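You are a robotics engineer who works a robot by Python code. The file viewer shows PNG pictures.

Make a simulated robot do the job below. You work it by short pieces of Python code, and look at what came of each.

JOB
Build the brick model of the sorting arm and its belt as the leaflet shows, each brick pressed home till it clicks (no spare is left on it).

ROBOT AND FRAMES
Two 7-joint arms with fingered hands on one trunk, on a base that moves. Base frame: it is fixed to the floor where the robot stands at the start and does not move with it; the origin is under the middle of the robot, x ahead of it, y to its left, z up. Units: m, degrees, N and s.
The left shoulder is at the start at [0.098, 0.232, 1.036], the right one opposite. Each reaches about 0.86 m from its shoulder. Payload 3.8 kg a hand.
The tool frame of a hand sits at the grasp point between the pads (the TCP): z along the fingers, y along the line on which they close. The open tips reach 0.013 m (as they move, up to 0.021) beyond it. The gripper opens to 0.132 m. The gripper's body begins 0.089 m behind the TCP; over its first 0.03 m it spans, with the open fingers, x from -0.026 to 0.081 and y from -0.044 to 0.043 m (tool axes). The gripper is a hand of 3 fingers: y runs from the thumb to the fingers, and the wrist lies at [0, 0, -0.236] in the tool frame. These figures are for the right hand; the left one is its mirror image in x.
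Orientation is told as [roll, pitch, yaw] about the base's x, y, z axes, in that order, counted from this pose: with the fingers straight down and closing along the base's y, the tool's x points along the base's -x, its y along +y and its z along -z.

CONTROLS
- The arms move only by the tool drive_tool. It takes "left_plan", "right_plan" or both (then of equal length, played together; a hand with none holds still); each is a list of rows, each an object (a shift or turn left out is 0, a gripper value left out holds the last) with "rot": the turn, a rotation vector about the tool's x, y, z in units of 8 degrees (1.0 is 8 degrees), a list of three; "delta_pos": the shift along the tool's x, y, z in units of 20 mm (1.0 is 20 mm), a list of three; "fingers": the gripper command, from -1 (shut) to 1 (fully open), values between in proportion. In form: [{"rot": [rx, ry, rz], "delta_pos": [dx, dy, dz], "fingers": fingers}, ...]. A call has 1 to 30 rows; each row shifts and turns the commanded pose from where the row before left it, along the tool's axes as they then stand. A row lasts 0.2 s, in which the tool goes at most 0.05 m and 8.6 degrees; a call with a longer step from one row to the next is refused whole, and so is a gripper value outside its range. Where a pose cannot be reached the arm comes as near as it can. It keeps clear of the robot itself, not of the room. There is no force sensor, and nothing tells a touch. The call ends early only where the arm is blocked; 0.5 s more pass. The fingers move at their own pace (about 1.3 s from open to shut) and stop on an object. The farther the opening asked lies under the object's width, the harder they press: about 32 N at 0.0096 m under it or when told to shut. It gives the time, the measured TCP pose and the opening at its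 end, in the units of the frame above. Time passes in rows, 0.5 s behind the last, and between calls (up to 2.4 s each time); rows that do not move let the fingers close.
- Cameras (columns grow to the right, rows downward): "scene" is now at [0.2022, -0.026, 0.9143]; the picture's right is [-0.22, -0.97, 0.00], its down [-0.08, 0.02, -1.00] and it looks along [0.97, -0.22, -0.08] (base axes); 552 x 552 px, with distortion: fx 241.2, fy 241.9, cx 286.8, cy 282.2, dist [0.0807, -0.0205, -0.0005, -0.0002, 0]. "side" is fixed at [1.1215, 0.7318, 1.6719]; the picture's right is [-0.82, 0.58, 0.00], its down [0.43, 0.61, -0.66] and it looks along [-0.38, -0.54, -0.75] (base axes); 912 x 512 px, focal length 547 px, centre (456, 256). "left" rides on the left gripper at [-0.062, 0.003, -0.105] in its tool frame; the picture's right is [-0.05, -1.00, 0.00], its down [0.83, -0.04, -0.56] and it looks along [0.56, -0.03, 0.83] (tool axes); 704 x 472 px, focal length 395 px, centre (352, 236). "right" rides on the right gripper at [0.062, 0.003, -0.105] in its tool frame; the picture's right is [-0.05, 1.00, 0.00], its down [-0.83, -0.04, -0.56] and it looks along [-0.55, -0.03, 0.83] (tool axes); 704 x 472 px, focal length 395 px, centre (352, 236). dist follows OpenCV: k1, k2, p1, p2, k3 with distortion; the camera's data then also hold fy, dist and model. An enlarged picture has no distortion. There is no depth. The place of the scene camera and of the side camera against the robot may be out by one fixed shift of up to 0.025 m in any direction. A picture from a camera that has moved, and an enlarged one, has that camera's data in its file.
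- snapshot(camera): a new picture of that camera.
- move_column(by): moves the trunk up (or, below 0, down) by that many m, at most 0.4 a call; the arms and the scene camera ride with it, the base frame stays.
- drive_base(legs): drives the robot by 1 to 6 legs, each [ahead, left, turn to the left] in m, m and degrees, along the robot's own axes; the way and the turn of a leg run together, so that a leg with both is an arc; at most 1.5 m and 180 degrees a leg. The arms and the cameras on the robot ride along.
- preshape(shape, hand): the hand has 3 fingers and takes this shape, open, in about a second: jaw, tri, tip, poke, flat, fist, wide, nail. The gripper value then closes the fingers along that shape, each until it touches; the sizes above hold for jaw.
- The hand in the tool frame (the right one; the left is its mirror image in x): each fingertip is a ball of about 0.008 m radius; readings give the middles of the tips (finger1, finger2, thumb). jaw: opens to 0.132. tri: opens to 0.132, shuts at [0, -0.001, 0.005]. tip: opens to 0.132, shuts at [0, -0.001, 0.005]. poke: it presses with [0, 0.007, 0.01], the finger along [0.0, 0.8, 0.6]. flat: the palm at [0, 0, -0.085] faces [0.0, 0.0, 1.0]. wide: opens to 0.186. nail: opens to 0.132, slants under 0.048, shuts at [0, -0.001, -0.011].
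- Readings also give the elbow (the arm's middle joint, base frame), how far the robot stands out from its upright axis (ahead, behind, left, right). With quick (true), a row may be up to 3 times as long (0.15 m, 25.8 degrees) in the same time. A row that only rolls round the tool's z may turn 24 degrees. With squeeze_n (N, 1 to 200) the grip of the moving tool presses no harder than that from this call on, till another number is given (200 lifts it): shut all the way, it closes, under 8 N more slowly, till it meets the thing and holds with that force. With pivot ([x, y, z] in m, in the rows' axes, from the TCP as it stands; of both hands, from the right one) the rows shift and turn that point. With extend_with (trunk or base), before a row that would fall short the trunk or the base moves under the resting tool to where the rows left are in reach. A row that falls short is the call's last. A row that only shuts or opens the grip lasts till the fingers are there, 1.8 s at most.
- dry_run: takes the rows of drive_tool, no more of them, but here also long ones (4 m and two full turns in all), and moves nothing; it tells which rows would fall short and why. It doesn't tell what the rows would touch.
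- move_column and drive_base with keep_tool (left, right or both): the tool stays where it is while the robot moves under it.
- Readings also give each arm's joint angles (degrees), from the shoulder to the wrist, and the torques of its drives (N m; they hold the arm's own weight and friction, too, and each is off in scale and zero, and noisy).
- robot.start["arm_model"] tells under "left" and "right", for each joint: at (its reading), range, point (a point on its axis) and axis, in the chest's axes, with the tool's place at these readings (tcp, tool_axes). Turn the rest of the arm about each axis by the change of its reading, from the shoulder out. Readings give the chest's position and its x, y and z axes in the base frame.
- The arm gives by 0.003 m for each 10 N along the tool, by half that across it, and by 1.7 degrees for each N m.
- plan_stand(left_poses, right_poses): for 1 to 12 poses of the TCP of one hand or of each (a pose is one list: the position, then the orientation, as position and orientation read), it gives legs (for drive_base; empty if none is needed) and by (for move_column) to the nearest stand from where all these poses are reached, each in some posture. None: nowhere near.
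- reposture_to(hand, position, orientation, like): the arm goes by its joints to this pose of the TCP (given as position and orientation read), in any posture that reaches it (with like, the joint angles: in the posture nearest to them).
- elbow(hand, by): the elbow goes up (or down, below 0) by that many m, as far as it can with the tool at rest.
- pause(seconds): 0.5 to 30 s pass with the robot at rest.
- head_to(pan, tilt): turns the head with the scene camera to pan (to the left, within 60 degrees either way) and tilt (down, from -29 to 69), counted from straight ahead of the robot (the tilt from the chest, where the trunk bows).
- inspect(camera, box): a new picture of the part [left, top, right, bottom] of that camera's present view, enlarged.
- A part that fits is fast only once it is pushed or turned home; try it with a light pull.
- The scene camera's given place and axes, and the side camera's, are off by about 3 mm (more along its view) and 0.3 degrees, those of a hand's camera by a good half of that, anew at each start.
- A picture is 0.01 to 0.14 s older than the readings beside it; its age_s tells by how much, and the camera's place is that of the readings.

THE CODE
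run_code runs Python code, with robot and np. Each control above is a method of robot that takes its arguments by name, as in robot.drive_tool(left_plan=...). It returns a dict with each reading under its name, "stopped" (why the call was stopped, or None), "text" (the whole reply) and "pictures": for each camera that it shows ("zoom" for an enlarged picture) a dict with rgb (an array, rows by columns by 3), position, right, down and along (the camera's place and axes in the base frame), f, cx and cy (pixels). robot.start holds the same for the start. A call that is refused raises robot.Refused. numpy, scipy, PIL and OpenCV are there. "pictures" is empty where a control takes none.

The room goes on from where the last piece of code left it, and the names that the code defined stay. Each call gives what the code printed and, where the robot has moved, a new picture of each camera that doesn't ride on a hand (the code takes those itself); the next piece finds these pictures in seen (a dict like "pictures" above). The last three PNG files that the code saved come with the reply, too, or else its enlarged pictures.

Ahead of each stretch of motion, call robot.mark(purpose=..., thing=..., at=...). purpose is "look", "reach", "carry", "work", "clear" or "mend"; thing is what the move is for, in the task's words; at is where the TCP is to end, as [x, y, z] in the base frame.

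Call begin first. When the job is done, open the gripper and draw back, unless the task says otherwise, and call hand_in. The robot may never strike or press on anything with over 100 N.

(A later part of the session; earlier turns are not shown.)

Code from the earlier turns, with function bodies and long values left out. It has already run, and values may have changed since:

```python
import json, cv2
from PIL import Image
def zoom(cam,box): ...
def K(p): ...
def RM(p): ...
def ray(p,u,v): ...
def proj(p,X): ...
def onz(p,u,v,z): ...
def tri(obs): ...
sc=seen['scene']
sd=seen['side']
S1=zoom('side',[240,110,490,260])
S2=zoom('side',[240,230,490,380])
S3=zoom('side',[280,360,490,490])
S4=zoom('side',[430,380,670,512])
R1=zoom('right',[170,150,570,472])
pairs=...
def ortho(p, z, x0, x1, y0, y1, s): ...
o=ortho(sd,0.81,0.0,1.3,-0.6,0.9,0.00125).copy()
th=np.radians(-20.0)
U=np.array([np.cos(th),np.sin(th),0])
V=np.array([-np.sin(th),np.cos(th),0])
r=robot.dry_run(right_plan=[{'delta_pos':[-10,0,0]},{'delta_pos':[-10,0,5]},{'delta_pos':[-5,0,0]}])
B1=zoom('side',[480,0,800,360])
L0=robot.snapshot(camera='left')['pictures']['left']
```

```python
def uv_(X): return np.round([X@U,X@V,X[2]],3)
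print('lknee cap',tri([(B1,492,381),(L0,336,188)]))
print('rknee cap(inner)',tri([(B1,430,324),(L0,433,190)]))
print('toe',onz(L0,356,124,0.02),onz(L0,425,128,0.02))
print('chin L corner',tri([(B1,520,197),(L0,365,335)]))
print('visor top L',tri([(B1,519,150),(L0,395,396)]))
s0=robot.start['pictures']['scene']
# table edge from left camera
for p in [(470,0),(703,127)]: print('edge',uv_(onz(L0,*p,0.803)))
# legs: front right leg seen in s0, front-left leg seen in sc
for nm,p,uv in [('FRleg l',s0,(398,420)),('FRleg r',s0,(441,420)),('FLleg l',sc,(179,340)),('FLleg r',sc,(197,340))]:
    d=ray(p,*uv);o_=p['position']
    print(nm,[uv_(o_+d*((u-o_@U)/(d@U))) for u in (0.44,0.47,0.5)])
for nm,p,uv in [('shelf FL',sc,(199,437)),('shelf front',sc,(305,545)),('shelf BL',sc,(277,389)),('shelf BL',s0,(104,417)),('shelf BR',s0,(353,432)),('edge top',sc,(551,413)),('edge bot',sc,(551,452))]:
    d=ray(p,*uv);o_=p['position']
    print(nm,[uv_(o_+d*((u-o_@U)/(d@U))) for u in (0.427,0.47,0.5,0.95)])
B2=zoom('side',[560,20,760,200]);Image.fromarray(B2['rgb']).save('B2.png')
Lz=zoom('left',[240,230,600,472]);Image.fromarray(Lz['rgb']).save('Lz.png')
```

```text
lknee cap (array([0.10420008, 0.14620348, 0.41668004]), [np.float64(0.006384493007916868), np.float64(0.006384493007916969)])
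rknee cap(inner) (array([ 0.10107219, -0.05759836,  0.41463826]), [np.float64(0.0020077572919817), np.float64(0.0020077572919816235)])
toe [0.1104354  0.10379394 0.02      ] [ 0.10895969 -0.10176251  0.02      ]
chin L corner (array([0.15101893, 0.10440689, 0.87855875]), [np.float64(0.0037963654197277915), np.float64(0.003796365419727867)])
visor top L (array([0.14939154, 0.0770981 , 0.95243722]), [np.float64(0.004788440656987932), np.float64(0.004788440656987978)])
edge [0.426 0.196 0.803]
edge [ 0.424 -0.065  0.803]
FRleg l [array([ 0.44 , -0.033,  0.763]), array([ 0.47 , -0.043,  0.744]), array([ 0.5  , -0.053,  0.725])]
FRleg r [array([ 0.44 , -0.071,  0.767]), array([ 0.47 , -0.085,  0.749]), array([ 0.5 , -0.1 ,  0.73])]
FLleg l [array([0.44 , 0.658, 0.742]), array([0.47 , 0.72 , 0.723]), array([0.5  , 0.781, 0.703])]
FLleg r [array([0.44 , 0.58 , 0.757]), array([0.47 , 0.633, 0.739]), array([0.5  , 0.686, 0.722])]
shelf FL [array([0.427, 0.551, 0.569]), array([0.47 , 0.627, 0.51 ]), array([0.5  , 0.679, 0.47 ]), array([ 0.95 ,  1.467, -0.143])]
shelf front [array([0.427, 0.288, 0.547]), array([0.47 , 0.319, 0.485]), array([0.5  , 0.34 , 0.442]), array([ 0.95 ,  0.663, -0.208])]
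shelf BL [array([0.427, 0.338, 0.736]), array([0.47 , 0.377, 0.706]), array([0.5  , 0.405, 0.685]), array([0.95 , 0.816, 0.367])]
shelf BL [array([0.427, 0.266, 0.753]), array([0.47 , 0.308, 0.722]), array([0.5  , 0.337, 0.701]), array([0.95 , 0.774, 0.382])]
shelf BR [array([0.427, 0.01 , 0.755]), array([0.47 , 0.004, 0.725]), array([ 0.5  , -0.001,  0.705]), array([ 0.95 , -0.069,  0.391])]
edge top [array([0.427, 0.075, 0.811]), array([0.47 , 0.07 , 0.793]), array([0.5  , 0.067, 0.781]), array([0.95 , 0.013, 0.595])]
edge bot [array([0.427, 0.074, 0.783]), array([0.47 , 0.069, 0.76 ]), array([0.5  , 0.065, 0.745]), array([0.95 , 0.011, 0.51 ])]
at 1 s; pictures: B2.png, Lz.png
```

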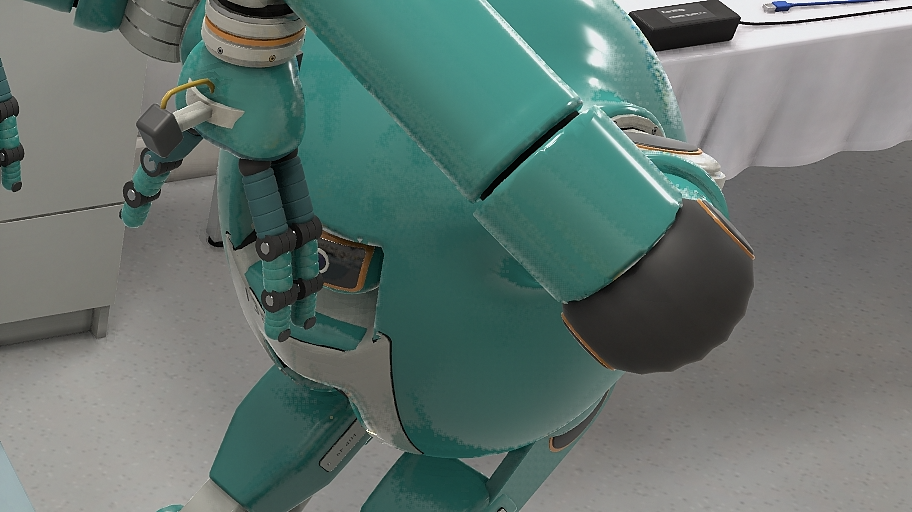

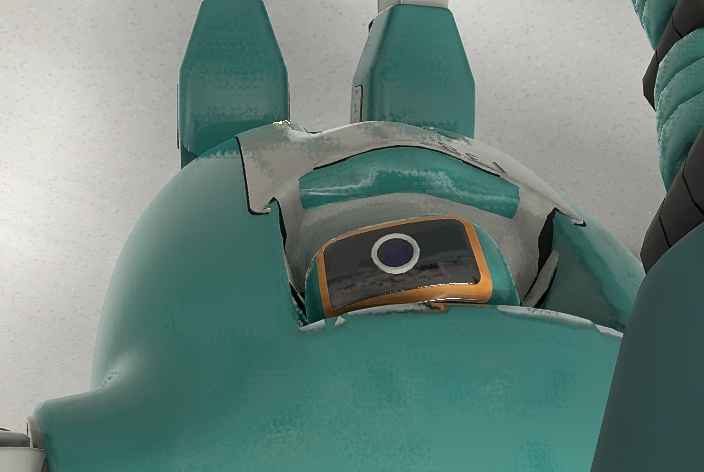

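```python
from scipy.spatial.transform import Rotation as Rot
from scipy.optimize import least_squares, minimize
from scipy.ndimage import map_coordinates, gaussian_filter
G=dict(P=0.016,H=0.0192,HP=0.0064,rs=0.0048,ri=0.0030,hs=0.0036,gap=0.0002,lip=0.004)
def Rz(d): return Rot.from_euler('z',d,degrees=True).as_matrix()
def model(kind,g=None,step=0.002,nst=16):
    """edge samples: point, tangent, two face normals, tag. kind=(nx,ny,type)"""
    g=g or G; nx,ny,ty=kind;P=g['P']
    a=nx*P/2-g['gap']/2;b=ny*P/2-g['gap']/2;h=g['HP'] if ty=='p' else g['H']
    out=[]
    def seg(p,q,n1,n2,tag,L):
        p=np.array(p,float);q=np.array(q,float);n=max(2,int(L/step))
        t=(q-p)/np.linalg.norm(q-p)
        for s in (np.arange(n)+0.5)/n*0.9+0.05: out.append(np.r_[p+s*(q-p),t,n1,n2,tag])
    X=np.array([1.,0,0]);Y=np.array([0,1.,0]);Zv=np.array([0,0,1.]);La=nx*.016;Lb=ny*.016;Lh=0.006 if ty=='p' else 0.019
    if ty!='s':
        for z,nz,tg in((h,Zv,0),(0,-Zv,1)):
            for s in(1,-1):
                seg((-a,s*b,z),(a,s*b,z),nz,s*Y,tg,La);seg((s*a,-b,z),(s*a,b,z),nz,s*X,tg,Lb)
        for s in(1,-1):
            for t in(1,-1): seg((s*a,t*b,0),(s*a,t*b,h),s*X,t*Y,2,Lh)
    else:
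        lip=g['lip'];ns=np.array([h-lip,0,a]);ns/=np.linalg.norm(ns)
        for s in(1,-1):
            seg((-a,s*b,0),(a,s*b,0),-Zv,s*Y,1,La);seg((s*a,-b,0),(s*a,b,0),-Zv,s*X,1,Lb)
            seg((-a,s*b,h),(0,s*b,h),Zv,s*Y,0,La/2);seg((0,s*b,h),(a,s*b,lip),ns,s*Y,0,0.022)
            seg((-a,s*b,0),(-a,s*b,h),-X,s*Y,2,Lh);seg((a,s*b,0),(a,s*b,lip),X,s*Y,2,0.004)
        seg((-a,-b,h),(-a,b,h),Zv,-X,0,Lb);seg((0,-b,h),(0,b,h),Zv,ns,0,Lb);seg((a,-b,lip),(a,b,lip),X,ns,0,Lb)
    for i in range(nx):
        if ty=='s' and i>0: continue
        for j in range(ny):
            c=np.array([(i-(nx-1)/2)*P,(j-(ny-1)/2)*P,h])
            for an in np.arange(nst)*2*np.pi/nst:
                e=np.array([np.cos(an),np.sin(an),0]);t=np.array([-e[1],e[0],0])
                out.append(np.r_[c+g['rs']*e+g['hs']*Zv,t,Zv,Zv,3])
                out.append(np.r_[c+g['ri']*e+g['hs']*Zv,t,Zv,Zv,4])
                out.append(np.r_[c+g['rs']*e,t,e,e,5])
    return np.array(out)
def studs(kind,g=None):
    g=g or G;nx,ny,ty=kind;h=g['HP'] if ty=='p' else g['H']
    return np.array([[(i-(nx-1)/2)*g['P'],(j-(ny-1)/2)*g['P'],h] for i in range(1 if ty=='s' else nx) for j in range(ny)])
def visible(M,kind,R,t,cam,g=None):
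    g=g or G
    c=R.T@(np.array(cam['position'])-t);d=c-M[:,:3];d/=np.linalg.norm(d,axis=1)[:,None]
    vis=((d*M[:,6:9]).sum(1)>0.03)|((d*M[:,9:12]).sum(1)>0.03)
    S=studs(kind,g)
    if c[2]>S[0,2]+g['hs']:
        for zz in (g['hs'],g['hs']/2):
            s=(S[0,2]+zz-M[:,2])/d[:,2]
            q=M[:,:2]+d[:,:2]*s[:,None]
            dd=np.linalg.norm(q[:,None]-S[None,:,:2],axis=2).min(1)
            vis&=~((s>1e-4)&(dd<g['rs']*0.97))
    return vis
def grads(p,sig):
    key=('_g',sig)
    if key not in p:
        im=np.sqrt(p['rgb'].astype(np.float32)+4)*16
        im=cv2.GaussianBlur(im,(0,0),sig)
        p[key]=(cv2.Sobel(im,cv2.CV_32F,1,0,ksize=3)/8,cv2.Sobel(im,cv2.CV_32F,0,1,ksize=3)/8)
    return p[key]
def samp(im,uv):
    sh=uv.shape[:-1];q=uv.reshape(-1,2).astype(np.float32)
    n=len(q);w=1024;pad=(-n)%w
    q=np.vstack([q,np.zeros((pad,2),np.float32)]).reshape(-1,w,2)
    o=cv2.remap(im,q[...,0]-PO,q[...,1]-PO,cv2.INTER_LINEAR,borderValue=0)
    return o.reshape((-1,)+im.shape[2:])[:n].reshape(sh+im.shape[2:])
PO=0.5
def pn(cam,M,R,t):
    X=M[:,:3]@R.T+t;uv=proj(cam,X);u2=proj(cam,X+1e-4*M[:,3:6]@R.T)
    d=u2-uv;d/=np.linalg.norm(d,axis=1)[:,None]+1e-12
    return uv,np.c_[-d[:,1],d[:,0]]
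def score(cam,M,R,t,sig):
    uv,n=pn(cam,M,R,t);gx,gy=grads(cam,sig)
    v=np.linalg.norm(samp(gx,uv)*n[:,:1]+samp(gy,uv)*n[:,1:],axis=1)
    return np.sqrt(v+0.3).mean()
def match(cam,M,R,t,rng,sig=1.0):
    uv,n=pn(cam,M,R,t);gx,gy=grads(cam,sig)
    s=np.arange(-rng,rng+0.01,0.25);q=uv[:,None]+s[None,:,None]*n[:,None]
    v=np.linalg.norm(samp(gx,q)*n[:,None,:1]+samp(gy,q)*n[:,None,1:],axis=2)
    pk=np.zeros_like(v,bool);pk[:,1:-1]=(v[:,1:-1]>=v[:,:-2])&(v[:,1:-1]>v[:,2:])
    vv=np.where(pk,v*np.exp(-0.5*(s/(0.7*rng))**2),0);k=vv.argmax(1);ii=np.arange(len(k));st=v[ii,k]*pk[ii,k]
    H_,W_=cam['rgb'].shape[:2]
    ok=(st>2.0)&(uv[:,0]>3)&(uv[:,0]<W_-3)&(uv[:,1]>3)&(uv[:,1]<H_-3)
    return uv+s[k][:,None]*n,n,np.where(ok,np.sqrt(np.minimum(st,10)/10),0)
def draw(cam,items,name=None,sc_=1,crop=None,g=None):
    im=cv2.resize(cam['rgb'],None,fx=sc_,fy=sc_,interpolation=cv2.INTER_CUBIC).copy()
    for kind,R,t in items:
        M=model(kind,g);M=M[visible(M,kind,R,t,cam,g)]
        for (u,v) in proj(cam,M[:,:3]@R.T+t)*sc_:
            if abs(u)<5000 and abs(v)<5000: cv2.circle(im,(int((u-0.5)*16),int((v-0.5)*16)),14,(255,0,255),-1,cv2.LINE_AA,4)
    if crop is not None: im=im[max(0,int(crop[1]*sc_)):int(crop[3]*sc_),max(0,int(crop[0]*sc_)):int(crop[2]*sc_)]
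    if name: Image.fromarray(im).save(name)
    return im
B22=(2,2,'b');B42=(4,2,'b');B82=(8,2,'b');SL=(2,2,'s');P82=(8,2,'p');P44=(4,4,'p');BASE=(10,8,'p')
# name: kind, picture, pixel of the top's middle, two pixels along its x axis
init={
 'base':(BASE,S2,(283,175),(163,114),(207,297)),
 'wA':(B42,S1,(626,195),(614,216),(645,176)) ,
 'wB':(B42,S1,(180,393),(152,378),(186,421)),
 'wC':(B42,S2,(602,343),(555,338),(633,372)),
 'k1':(B22,S1,(645,59),(629,63),(651,66)),
 'k2':(B22,S1,(203,193),(187,200),(210,200)),
 'k3':(B22,S1,(375,359),(366,371),(391,365)),
 'k4':(B22,S3,(410,101),(388,116),(425,119)),
 'k5':(B22,S4,(629,289),(621,313),(657,300)),
 'kp':(P82,S1,(413,109),(338,122),(490,108)),
 'bp':(P44,S2,(334,402),(272,430),(358,449)),
 'blue':(B22,S1,(525.5,315.5),(511,323),(536,324)),
 'red':(B22,S1,(496,443),(489,456),(514,445)),
 'green':(B22,S3,(543,202),(522,220),(561,221)),
 'o1':(B22,S2,(510,195),(507,211),(530,195)),
 'o2':(B22,S4,(361,245),(364,272),(389,245)),
 'w22':(B22,S3,(737,358),(742,386),(766,354)),
 'w82':(B82,S1,(268,263),(184,280),(354,259)),
 'k42':(B42,S3,(188,391),(131,435),(253,388)),
 's1':(SL,S1,(503,229),(509,217),(518,232)),
 's2':(SL,S3,(231,124),(220,102),(253,113)),
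}
init['wA']=(B42,S1,(621,195),(621,216),(646,176))
ZS=0.815  # table height as the uncorrected side camera sees it
obj={}
for k,(kind,p,c,a,b) in init.items():
    h=(G['HP'] if kind[2]=='p' else G['H'])+G['hs']
    C=onz(p,*c,ZS+h);A=onz(p,*a,ZS+h);B_=onz(p,*b,ZS+h)
    yaw=np.degrees(np.arctan2(*(B_-A)[[1,0]]))
    if kind==SL:
        m=(A+B_)/2;cand=[yaw+90,yaw-90];yaw=max(cand,key=lambda y:Rz(y)[:,0]@(C-m));C=m+0.008*Rz(yaw)[:,0]
    obj[k]=dict(kind=kind,t=np.array([C[0],C[1],ZS]),yaw=yaw)
def boxfor(cam,X,w,h):
    u,v=proj(cam,X)[0];H_,W_=cam['rgb'].shape[:2]
    l=int(np.clip(u-w/2,0,W_-w));t=int(np.clip(v-h/2,0,H_-h));return [l,t,l+w,t+h]
SZ={k:zoom('side',boxfor(sd,o['t']+[0,0,0.01],152,85)) for k,o in obj.items()}
for k in ('base','w22','s2'):
    o=obj[k];draw(SZ[k],[(o['kind'],Rz(o['yaw']),o['t'])],'d_%s.png'%k,sc_=1.5)
```

```text
at 1 s; pictures: d_base.png, d_w22.png, d_s2.png
```

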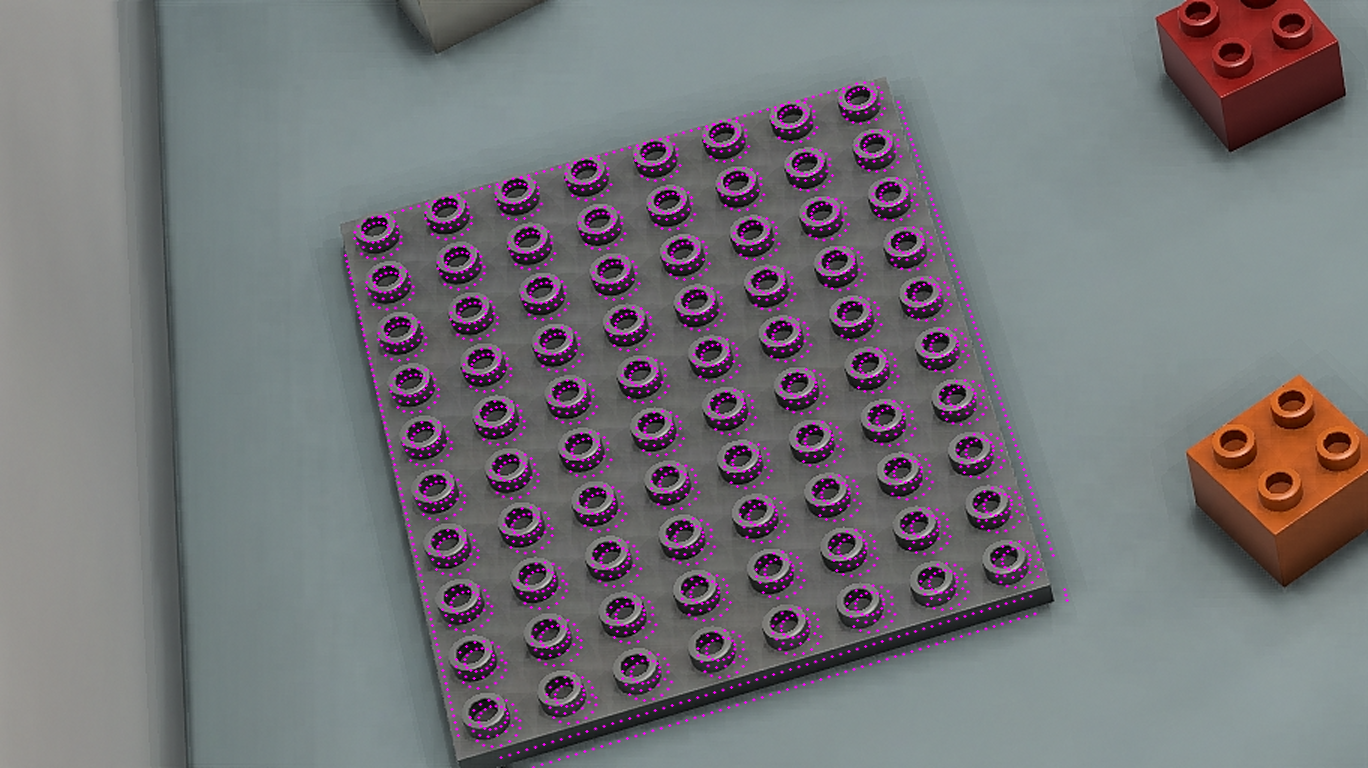

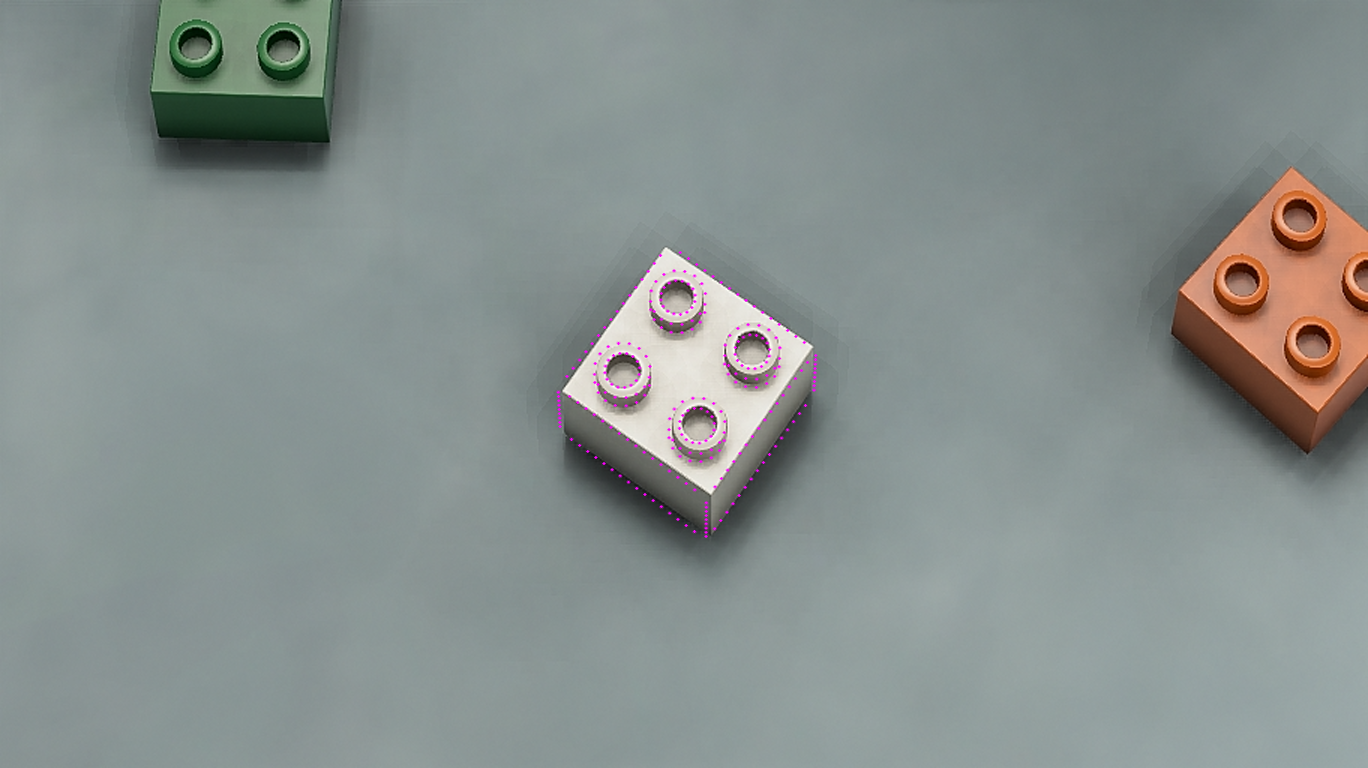

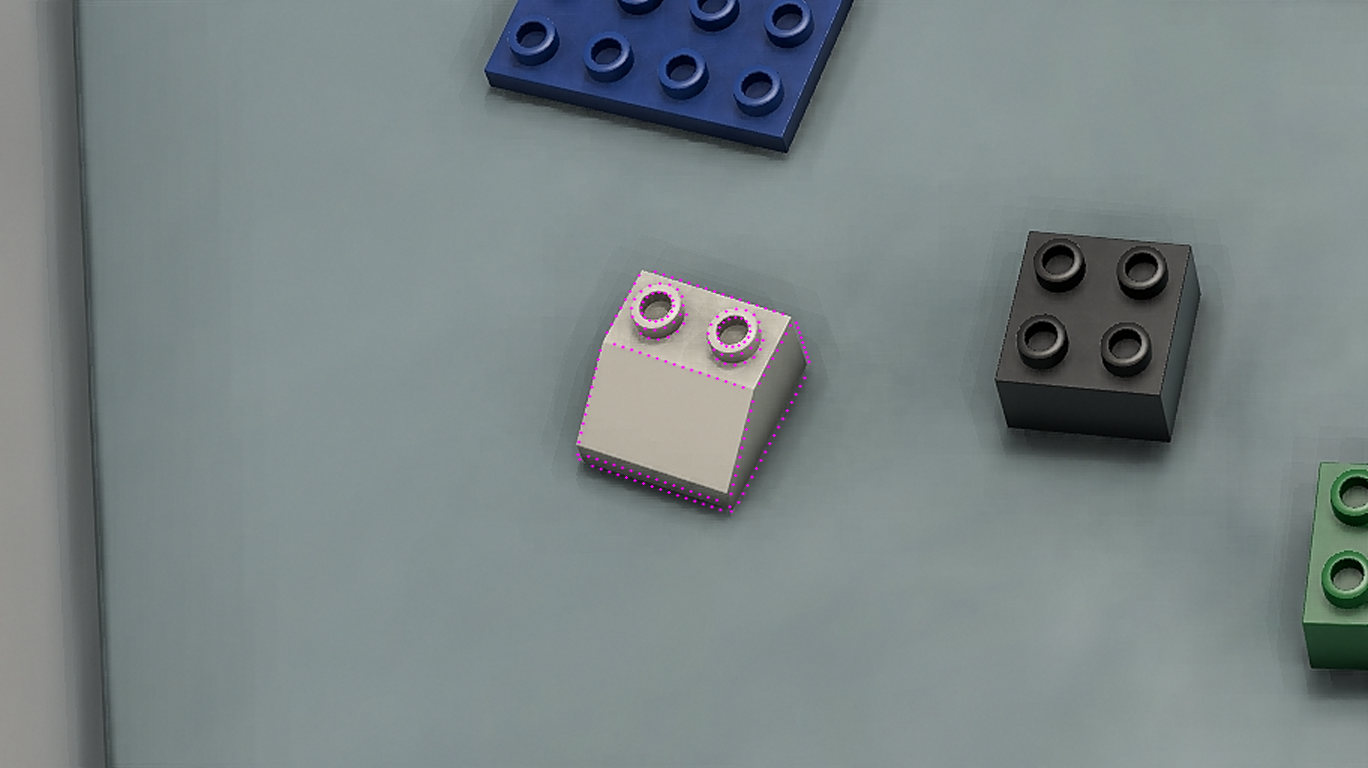

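```python
import time
def fit2d(cam,o,mask=None,dz=False,sigs=(3,1.5),rngs=(4,2.5,2),g=None):
    """x,y,yaw (and z) of an upright part"""
    M=model(o['kind'],g);M=M[visible(M,o['kind'],Rz(o['yaw']),o['t'],cam,g)]
    if mask is not None: M=M[mask(M[:,:3]@Rz(o['yaw']).T+o['t'])]
    t0=o['t'].copy();y0=o['yaw']
    def P_(x): return Rz(y0+x[2]),t0+np.array([x[0],x[1],x[3] if dz else 0])*1e-3
    x=np.zeros(4 if dz else 3)
    for s in sigs:
        x=minimize(lambda x:-score(cam,M,*P_(x),s),x,method='Nelder-Mead',options=dict(initial_simplex=x+np.vstack([np.zeros(len(x)),np.eye(len(x))*0.8]),xatol=0.02,fatol=1e-4)).x
    for r in rngs:
        q,n,w=match(cam,M,*P_(x),r)
        def f(x):
            R,t=P_(x);return w*((proj(cam,M[:,:3]@R.T+t)-q)*n).sum(1)
        s=least_squares(f,x,loss='cauchy',f_scale=0.7);x=s.x
    return dict(kind=o['kind'],t=P_(x)[1],yaw=y0+x[2],rms=float(np.median(np.abs(s.fun[w>0]))),frac=float((w>0).mean()))
t0=time.time()
for k in obj:
    obj[k]=fit2d(SZ[k],obj[k],dz=(k=='base'))
    print(k,obj[k]['t'].round(4),round(obj[k]['yaw'],1),round(obj[k]['rms'],2),round(obj[k]['frac'],2))
print(time.time()-t0)
# shared sizes
names=[k for k in obj if k!='k1'];gk=['H','HP','rs','ri','hs','gap','lip']
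def unpack(x):
    g=dict(G);[g.__setitem__(k,G[k]+x[i]*1e-3) for i,k in enumerate(gk)]
    z=ZS+x[7]*1e-3
    return g,{k:(Rz(obj[k]['yaw']+x[10+3*i]),np.array([obj[k]['t'][0]+x[8+3*i]*1e-3,obj[k]['t'][1]+x[9+3*i]*1e-3,z])) for i,k in enumerate(names)}
x=np.zeros(8+3*len(names))
def modelc(kind,g,_c={}):
    if kind not in _c:
        M0=model(kind,G);D=[(model(kind,{**G,k:G[k]+1e-4})-M0)[:,:3]/1e-4 for k in gk];_c[kind]=(M0,D,dict(G))
    M0,D,g0=_c[kind];M=M0.copy()
    for k,d in zip(gk,D): M[:,:3]+=d*(g[k]-g0[k])
    return M
for r in (5,3,2,2):
    g,ps=unpack(x);dat={}
    for k in names:
        M=modelc(obj[k]['kind'],g);v=visible(M,obj[k]['kind'],*ps[k],SZ[k],g);dat[k]=(v,)+match(SZ[k],M[v],*ps[k],r)
    def f(x):
        g,ps=unpack(x);o=[]
        for k in names:
            v,q,n,w=dat[k];R,t=ps[k];o.append(w*((proj(SZ[k],modelc(obj[k]['kind'],g)[v,:3]@R.T+t)-q)*n).sum(1))
        return np.concatenate(o)
    x=least_squares(f,x,loss='cauchy',f_scale=0.7,max_nfev=8).x
    g,ps=unpack(x);print({k:round(v*1e3,2) for k,v in g.items()},ps['base'][1])
for k in ('base','w22','s2'): draw(SZ[k],[(obj[k]['kind'],*ps[k])],'d_%s.png'%k,sc_=2,g=g,crop=[200,30,760,512] if k=='base' else [300,130,620,390])
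```

```text
base [0.9552 0.0058 0.81  ] 75.7 0.5 0.99
wA [ 0.6097 -0.1602  0.815 ] -143.3 0.48 0.95
wB [ 0.9424 -0.1571  0.815 ] 92.0 0.5 0.98
wC [0.8701 0.226  0.815 ] 117.1 0.54 0.95
k1 [ 0.5125 -0.2845  0.815 ] 119.9 0.5 0.95
k2 [ 0.8504 -0.3336  0.815 ] 140.7 0.51 0.96
k3 [ 0.829  -0.1125  0.815 ] 168.8 0.49 0.95
k4 [0.9759 0.2862 0.815 ] 138.9 0.64 0.96
k5 [0.7538 0.5872 0.815 ] 164.6 0.76 0.71
kp [ 0.6769 -0.3483  0.815 ] 154.4 0.51 0.97
bp [1.0013 0.1666 0.815 ] 130.8 0.5 0.93
blue [ 0.7292 -0.0923  0.815 ] 139.8 0.5 0.99
red [ 0.8033 -0.004   0.815 ] 179.5 0.49 0.99
green [0.9542 0.3586 0.815 ] 142.6 0.51 0.98
o1 [0.859  0.1104 0.815 ] -172.4 0.49 0.98
o2 [0.8303 0.509  0.815 ] -169.0 0.66 0.91
w22 [0.9264 0.4584 0.815 ] -160.3 0.6 0.9
w82 [ 0.8442 -0.2366  0.815 ] 155.3 0.51 0.94
k42 [1.109  0.3454 0.815 ] 166.6 0.74 0.91
s1 [ 0.6977 -0.1774  0.815 ] -8.8 0.3 0.88
s2 [1.0446 0.2508 0.815 ] 36.1 0.52 0.89
7.4442853927612305
{'P': 16.0, 'H': np.float64(18.9), 'HP': np.float64(5.95), 'rs': np.float64(4.6), 'ri': np.float64(2.95), 'hs': np.float64(4.27), 'gap': np.float64(0.63), 'lip': np.float64(6.87)} [0.95434244 0.00236333 0.81057961]
{'P': 16.0, 'H': np.float64(18.89), 'HP': np.float64(5.96), 'rs': np.float64(4.58), 'ri': np.float64(2.96), 'hs': np.float64(4.29), 'gap': np.float64(0.65), 'lip': np.float64(6.86)} [0.95441694 0.00261643 0.81065275]
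{'P': 16.0, 'H': np.float64(18.9), 'HP': np.float64(5.99), 'rs': np.float64(4.59), 'ri': np.float64(2.95), 'hs': np.float64(4.27), 'gap': np.float64(0.65), 'lip': np.float64(6.86)} [0.95444795 0.00271793 0.81065523]
{'P': 16.0, 'H': np.float64(18.92), 'HP': np.float64(6.04), 'rs': np.float64(4.58), 'ri': np.float64(2.95), 'hs': np.float64(4.26), 'gap': np.float64(0.66), 'lip': np.float64(6.86)} [0.95449779 0.00293472 0.81079535]
at 1 s; pictures: d_base.png, d_w22.png, d_s2.png
```

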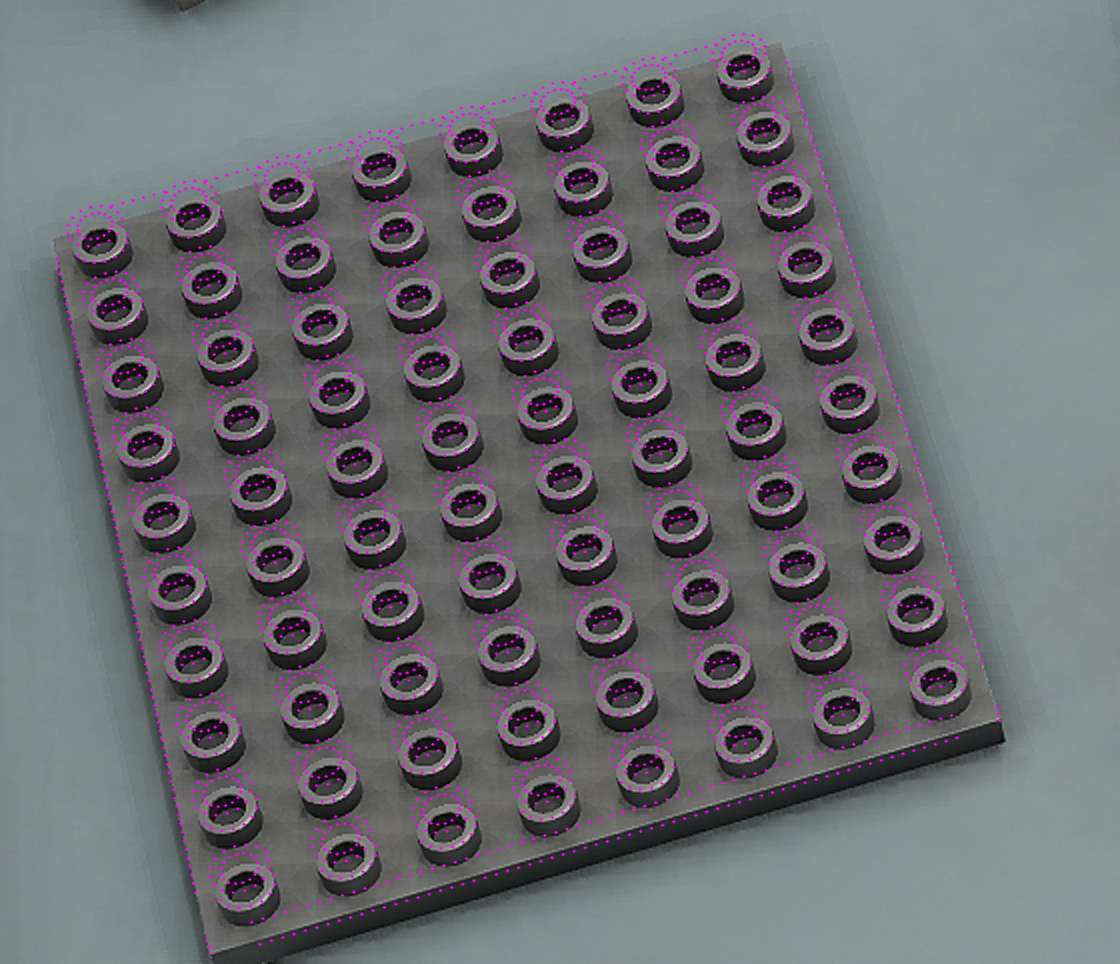

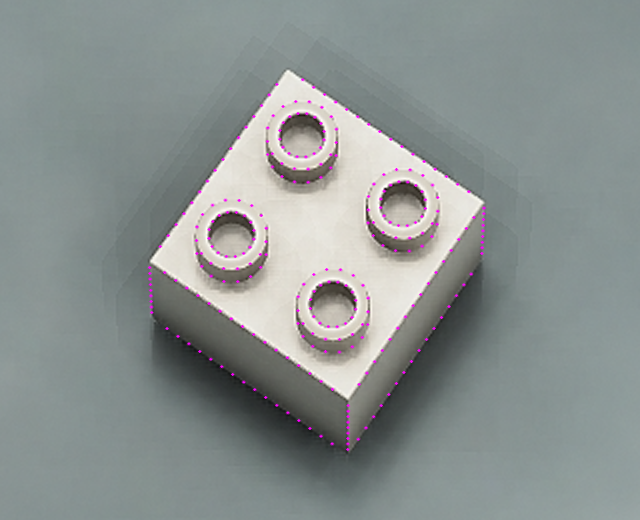

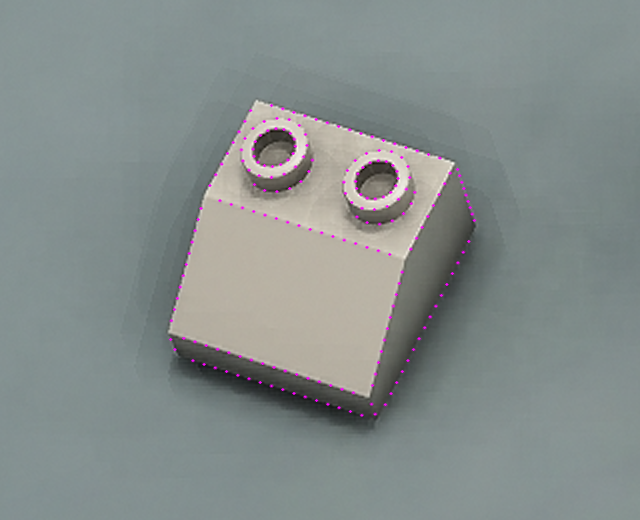

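```python
G.update(H=0.0192,HP=0.0064,rs=0.0046,ri=0.003,hs=0.0043,gap=0.0005,lip=0.0069)
zb=obj['base']['t'][2];print(zb)
for k,o in obj.items():
    c=sd['position'];o['t']=c+(o['t']-c)*(zb-c[2])/(o['t'][2]-c[2])
    obj[k]=fit2d(SZ[k],o,dz=(k=='base'),sigs=(1.5,))
    print(k,obj[k]['t'].round(4),round(obj[k]['yaw'],1),round(obj[k]['rms'],2),round(obj[k]['frac'],2))
draw(SZ['base'],[(BASE,Rz(obj['base']['yaw']),obj['base']['t'])],'d_base.png',sc_=2,crop=[200,30,760,512])
Rr=robot.snapshot(camera='right')['pictures']['right']
rinit={'wA':(370,223),'k1':(151,106),'k2':(178,428),'blue':(460.5,333.5),'red':(556.5,386),'k3':(426,406),'yellow':(441,85),'red2':(560,210)}
RZ={};objR={}
for k,c in rinit.items():
    C=onz(R1,*c,0.8265);kind=obj[k]['kind'] if k in obj else B22
    yaw=obj[k]['yaw'] if k in obj else {'yellow':np.degrees(np.arctan2(*(onz(R1,459,76,.8265)-onz(R1,432,69,.8265))[[1,0]])),'red2':np.degrees(np.arctan2(*(onz(R1,583,204,.8265)-onz(R1,560,200,.8265))[[1,0]]))}[k]
    RZ[k]=zoom('right',boxfor(Rr,C,140,94))
    objR[k]=fit2d(RZ[k],dict(kind=kind,t=np.array([C[0],C[1],0.803]),yaw=yaw),dz=True)
    o=objR[k];print(k,o['t'].round(4),round(o['yaw'],1),round(o['rms'],2),round(o['frac'],2),(o['t']-obj[k]['t']).round(4) if k in obj else '')
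ims=[draw(RZ[k],[(objR[k]['kind'],Rz(objR[k]['yaw']),objR[k]['t'])],crop=[150,50,550,420]) for k in rinit]
Image.fromarray(np.vstack([np.hstack(ims[:4]),np.hstack(ims[4:])])).save('d_r.png')
```

```text
0.8100121952853612
base [0.9552 0.0058 0.8095] 75.7 0.25 0.99
wA [ 0.607 -0.165  0.81 ] -143.4 0.25 0.95
wB [ 0.9414 -0.1618  0.81  ] 92.0 0.25 0.99
wC [0.8687 0.2233 0.81  ] 117.1 0.25 0.96
k1 [ 0.5092 -0.2899  0.81  ] 119.8 0.46 0.96
k2 [ 0.8489 -0.3392  0.81  ] 140.8 0.29 0.98
k3 [ 0.8274 -0.1169  0.81  ] 168.8 0.26 0.96
k4 [0.9751 0.2837 0.81  ] 139.0 0.47 1.0
k5 [0.7523 0.5861 0.81  ] 164.3 0.46 0.65
kp [ 0.6745 -0.354   0.81  ] 154.4 0.49 0.99
bp [1.0007 0.1637 0.81  ] 130.8 0.25 0.99
blue [ 0.7271 -0.0967  0.81  ] 139.6 0.25 0.99
red [ 0.8016 -0.008   0.81  ] 179.5 0.26 0.99
green [0.9532 0.3566 0.81  ] 142.7 0.45 1.0
o1 [0.8576 0.1071 0.81  ] -172.3 0.25 0.99
o2 [0.8288 0.5079 0.81  ] -169.0 0.3 1.0
w22 [0.9254 0.457  0.81  ] -160.1 0.26 0.97
w82 [ 0.8426 -0.2418  0.81  ] 155.3 0.25 0.98
k42 [1.1089 0.3435 0.81  ] 166.7 0.47 0.98
s1 [ 0.6952 -0.1823  0.81  ] -8.7 0.24 0.93
s2 [1.044  0.2482 0.81  ] 36.4 0.26 0.97
wA [ 0.6009 -0.1697  0.8022] -143.5 0.26 0.95 [-0.0061 -0.0047 -0.0079]
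k1 [ 0.5039 -0.2945  0.8011] 119.7 0.26 0.95 [-0.0053 -0.0045 -0.009 ]
k2 [ 0.8475 -0.346   0.7995] 140.5 0.5 0.99 [-0.0013 -0.0068 -0.0105]
blue [ 0.7237 -0.1011  0.8002] 139.5 0.42 1.0 [-0.0033 -0.0044 -0.0098]
red [ 0.7985 -0.012   0.8005] 179.7 0.47 0.98 [-0.0032 -0.004  -0.0095]
k3 [ 0.8645 -0.1165  0.7761] 157.0 0.65 0.6 [ 0.037   0.0005 -0.0339]
yellow [ 0.4983 -0.1291  0.8011] 72.9 0.25 0.99 
red2 [ 0.5968 -0.0419  0.8006] 74.6 0.27 1.0
at 1 s; pictures: d_base.png, d_r.png
```

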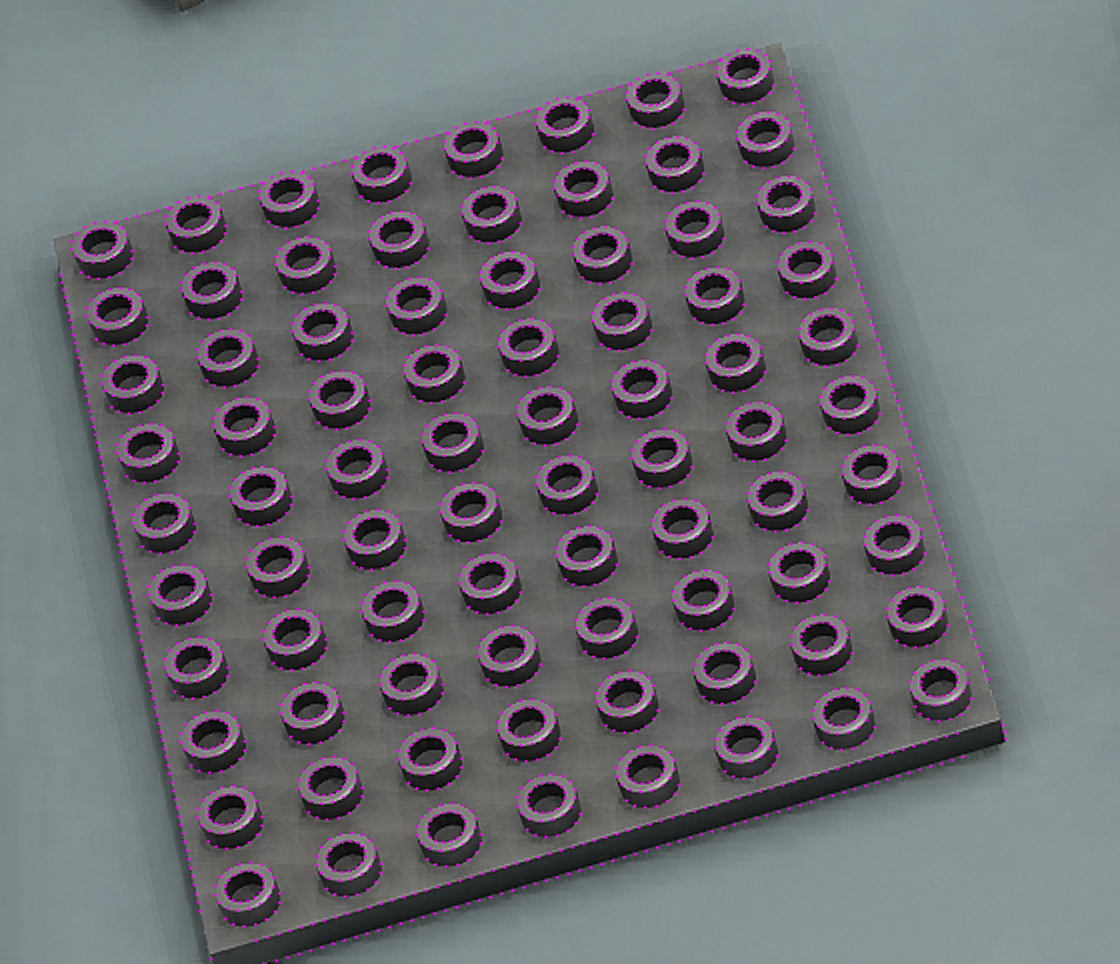

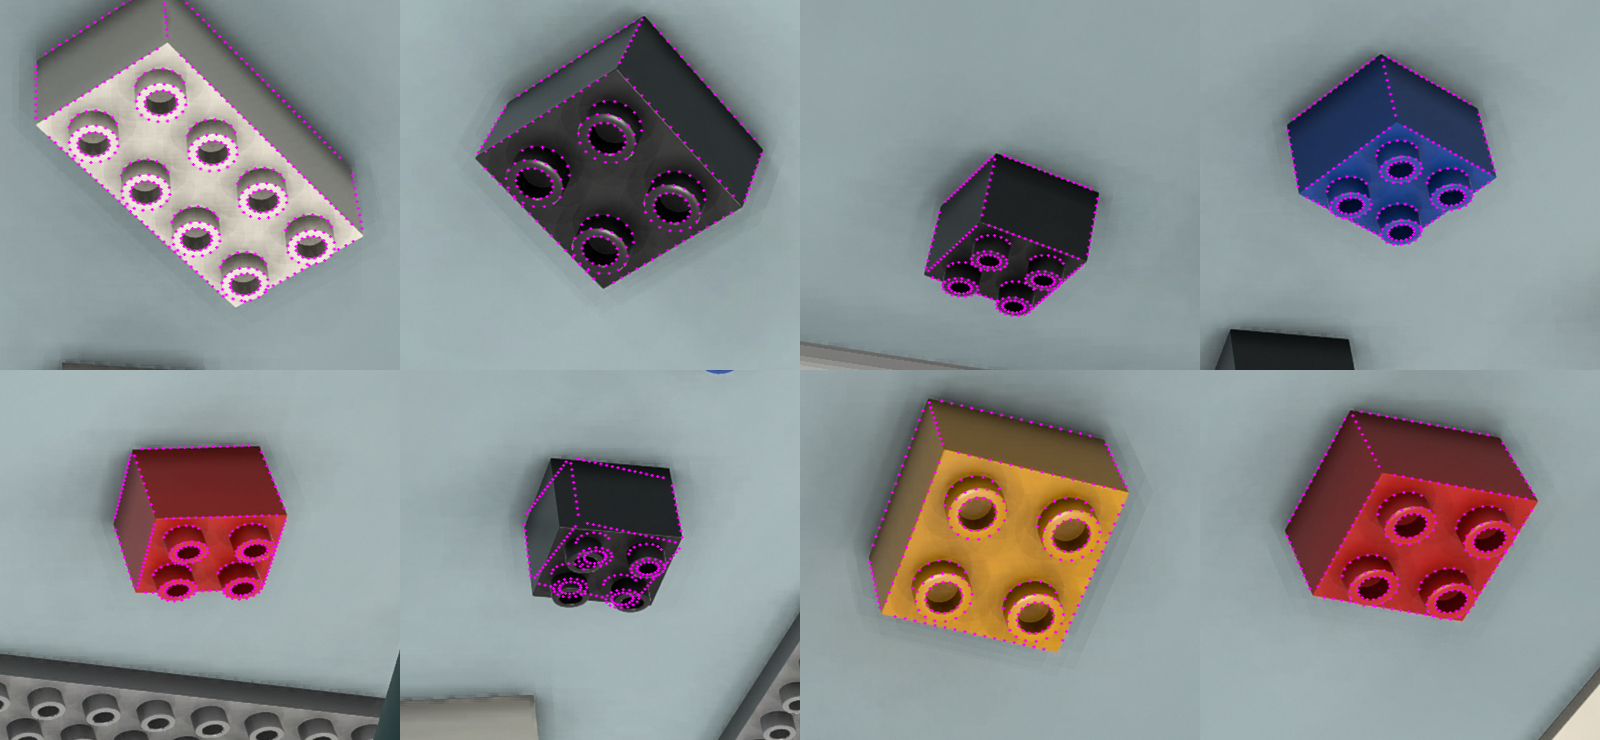

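```python
ZT=0.801;SOFF=np.array([-0.0042,-0.0045,ZT-zb])
parts={k:dict(kind=o['kind'],t=np.r_[(o['t']+SOFF)[:2],ZT],yaw=o['yaw']) for k,o in obj.items()}
for k in('yellow','red2'): parts[k]=dict(kind=B22,t=np.r_[objR[k]['t'][:2],ZT],yaw=objR[k]['yaw'])
for k,o in parts.items(): print(k,uv_(o['t']),round((o['yaw']+20+90)%180-90,1))
def show(r,h=None):
    ks=['clock','stopped']+[x+s for x in ([h] if h else ['left','right']) for s in('_position','_orientation','_width','_fingertips','_joint angles','_elbow')]+['robot x, y, heading','chest position','trunk travel left (down, up)']
    for k in ks: print(k,r.get(k))
robot.mark(purpose='reach',thing='white 2x4 brick',at=[0.396,-0.189,1.08])
r=robot.move_column(by=0.08);last=r
print(r['text'])
```

```text
base [0.893 0.327 0.801] -84.3
wA [0.624 0.047 0.801] 56.6
wB [0.938 0.164 0.801] -68.0
wC [0.738 0.501 0.801] -42.9
k1 [ 0.575 -0.104  0.801] -40.2
k2 [ 0.911 -0.034  0.801] -19.2
k3 [0.815 0.167 0.801] 8.8
k4 [0.817 0.594 0.801] -21.0
k5 [0.504 0.802 0.801] 4.3
kp [ 0.752 -0.108  0.801] -5.6
bp [0.882 0.49  0.801] -29.2
blue [0.714 0.152 0.801] -20.4
red [0.754 0.261 0.801] 19.5
green [0.771 0.655 0.801] -17.3
o1 [0.767 0.388 0.801] 27.7
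o2 [0.603 0.755 0.801] 31.0
w22 [0.711 0.74  0.801] 39.9
w82 [0.872 0.055 0.801] -4.7
k42 [0.922 0.696 0.801] 6.7
s1 [0.713 0.061 0.801] 11.3
s2 [0.894 0.585 0.801] 56.4
yellow [0.512 0.049 0.801] -87.1
red2 [0.575 0.165 0.801] -85.4
clock: 2.9
left_position: [0.421, 0.1301, 1.1487]
left_orientation: [0.0, 0.1, 0.0]
left_width: 0.1319
left_shape: jaw
left_fingertips: [[-0.0124, 0.074, 0.0052], [0.0122, 0.0739, 0.0053], [0.0002, -0.0751, 0.0035]]
left_joint angles: [127.6, 61.1, -55.7, 99.7, -61.9, 115.3, -12.6]
left_joint torques: [14.65, 3.05, 4.37, -2.36, -0.02, 0.04, 0.17]
left_elbow: [0.3354, 0.38, 1.2461]
right_position: [0.3965, -0.1885, 1.0789]
right_orientation: [-0.1, 0.2, 0.0]
right_width: 0.1319
right_shape: jaw
right_fingertips: [[0.0133, 0.0733, 0.0053], [-0.0118, 0.0743, 0.0052], [-0.0002, -0.0749, 0.0044]]
right_joint angles: [108.2, 69.9, -41.7, 115.8, 114.8, -115.4, -11.3]
right_joint torques: [12.52, 4.03, 5.38, -1.36, 0.05, -0.05, 0.22]
right_elbow: [0.3172, -0.4418, 1.1765]
trunk travel left (down, up): [-0.405, 0.077]
robot x, y, heading: [0.0017, 0.001, -0.0]
stands out: [0.508, 0.28, 0.453, 0.516]
chest position: [0.0331, 0.0003, 1.1037]
chest axes: [[0.9174, 0.0, -0.3981], [0.0, 1.0, 0.0], [0.3981, 0.0, 0.9174]]
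head pan, tilt: [20.1, 4.0]
at 3 s; pictures: scene, side
```

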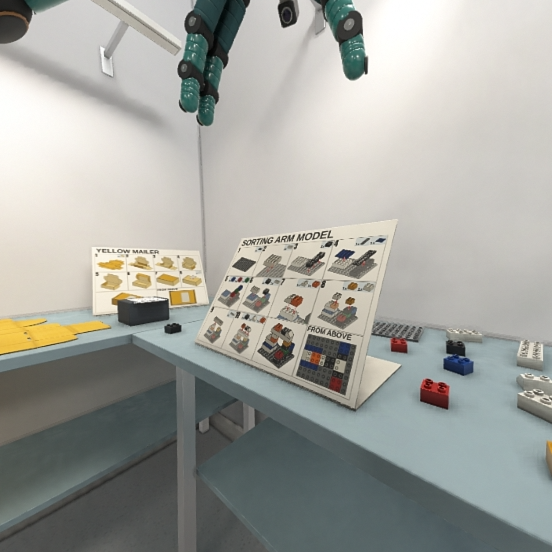

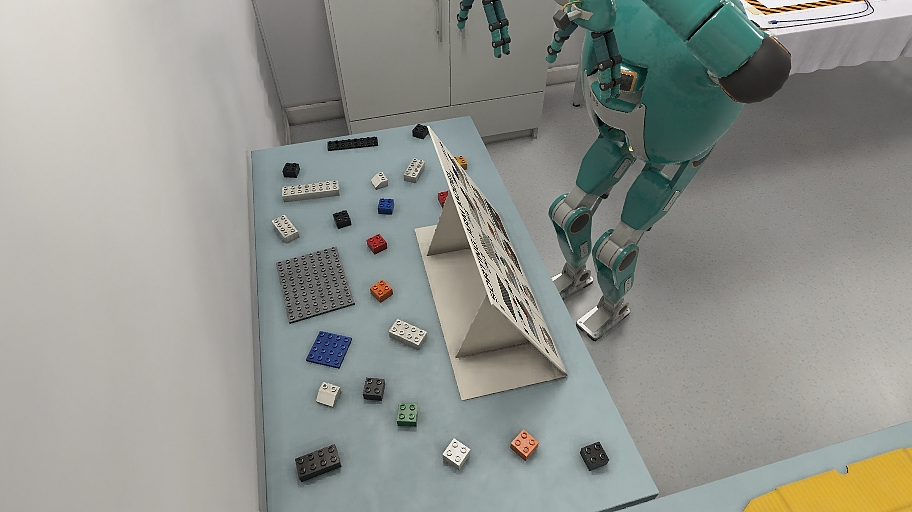

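```python
L1=robot.snapshot(camera='left')['pictures']['left'];Image.fromarray(L1['rgb']).save('L1.png')
B3=zoom('side',[460,0,860,260]);Image.fromarray(B3['rgb']).save('B3.png')
sc1=seen['scene'];sd1=seen['side']
T1=zoom('scene',[130,330,552,552]);Image.fromarray(T1['rgb']).save('T1.png')
```

```text
at 3 s; pictures: L1.png, B3.png, T1.png
```

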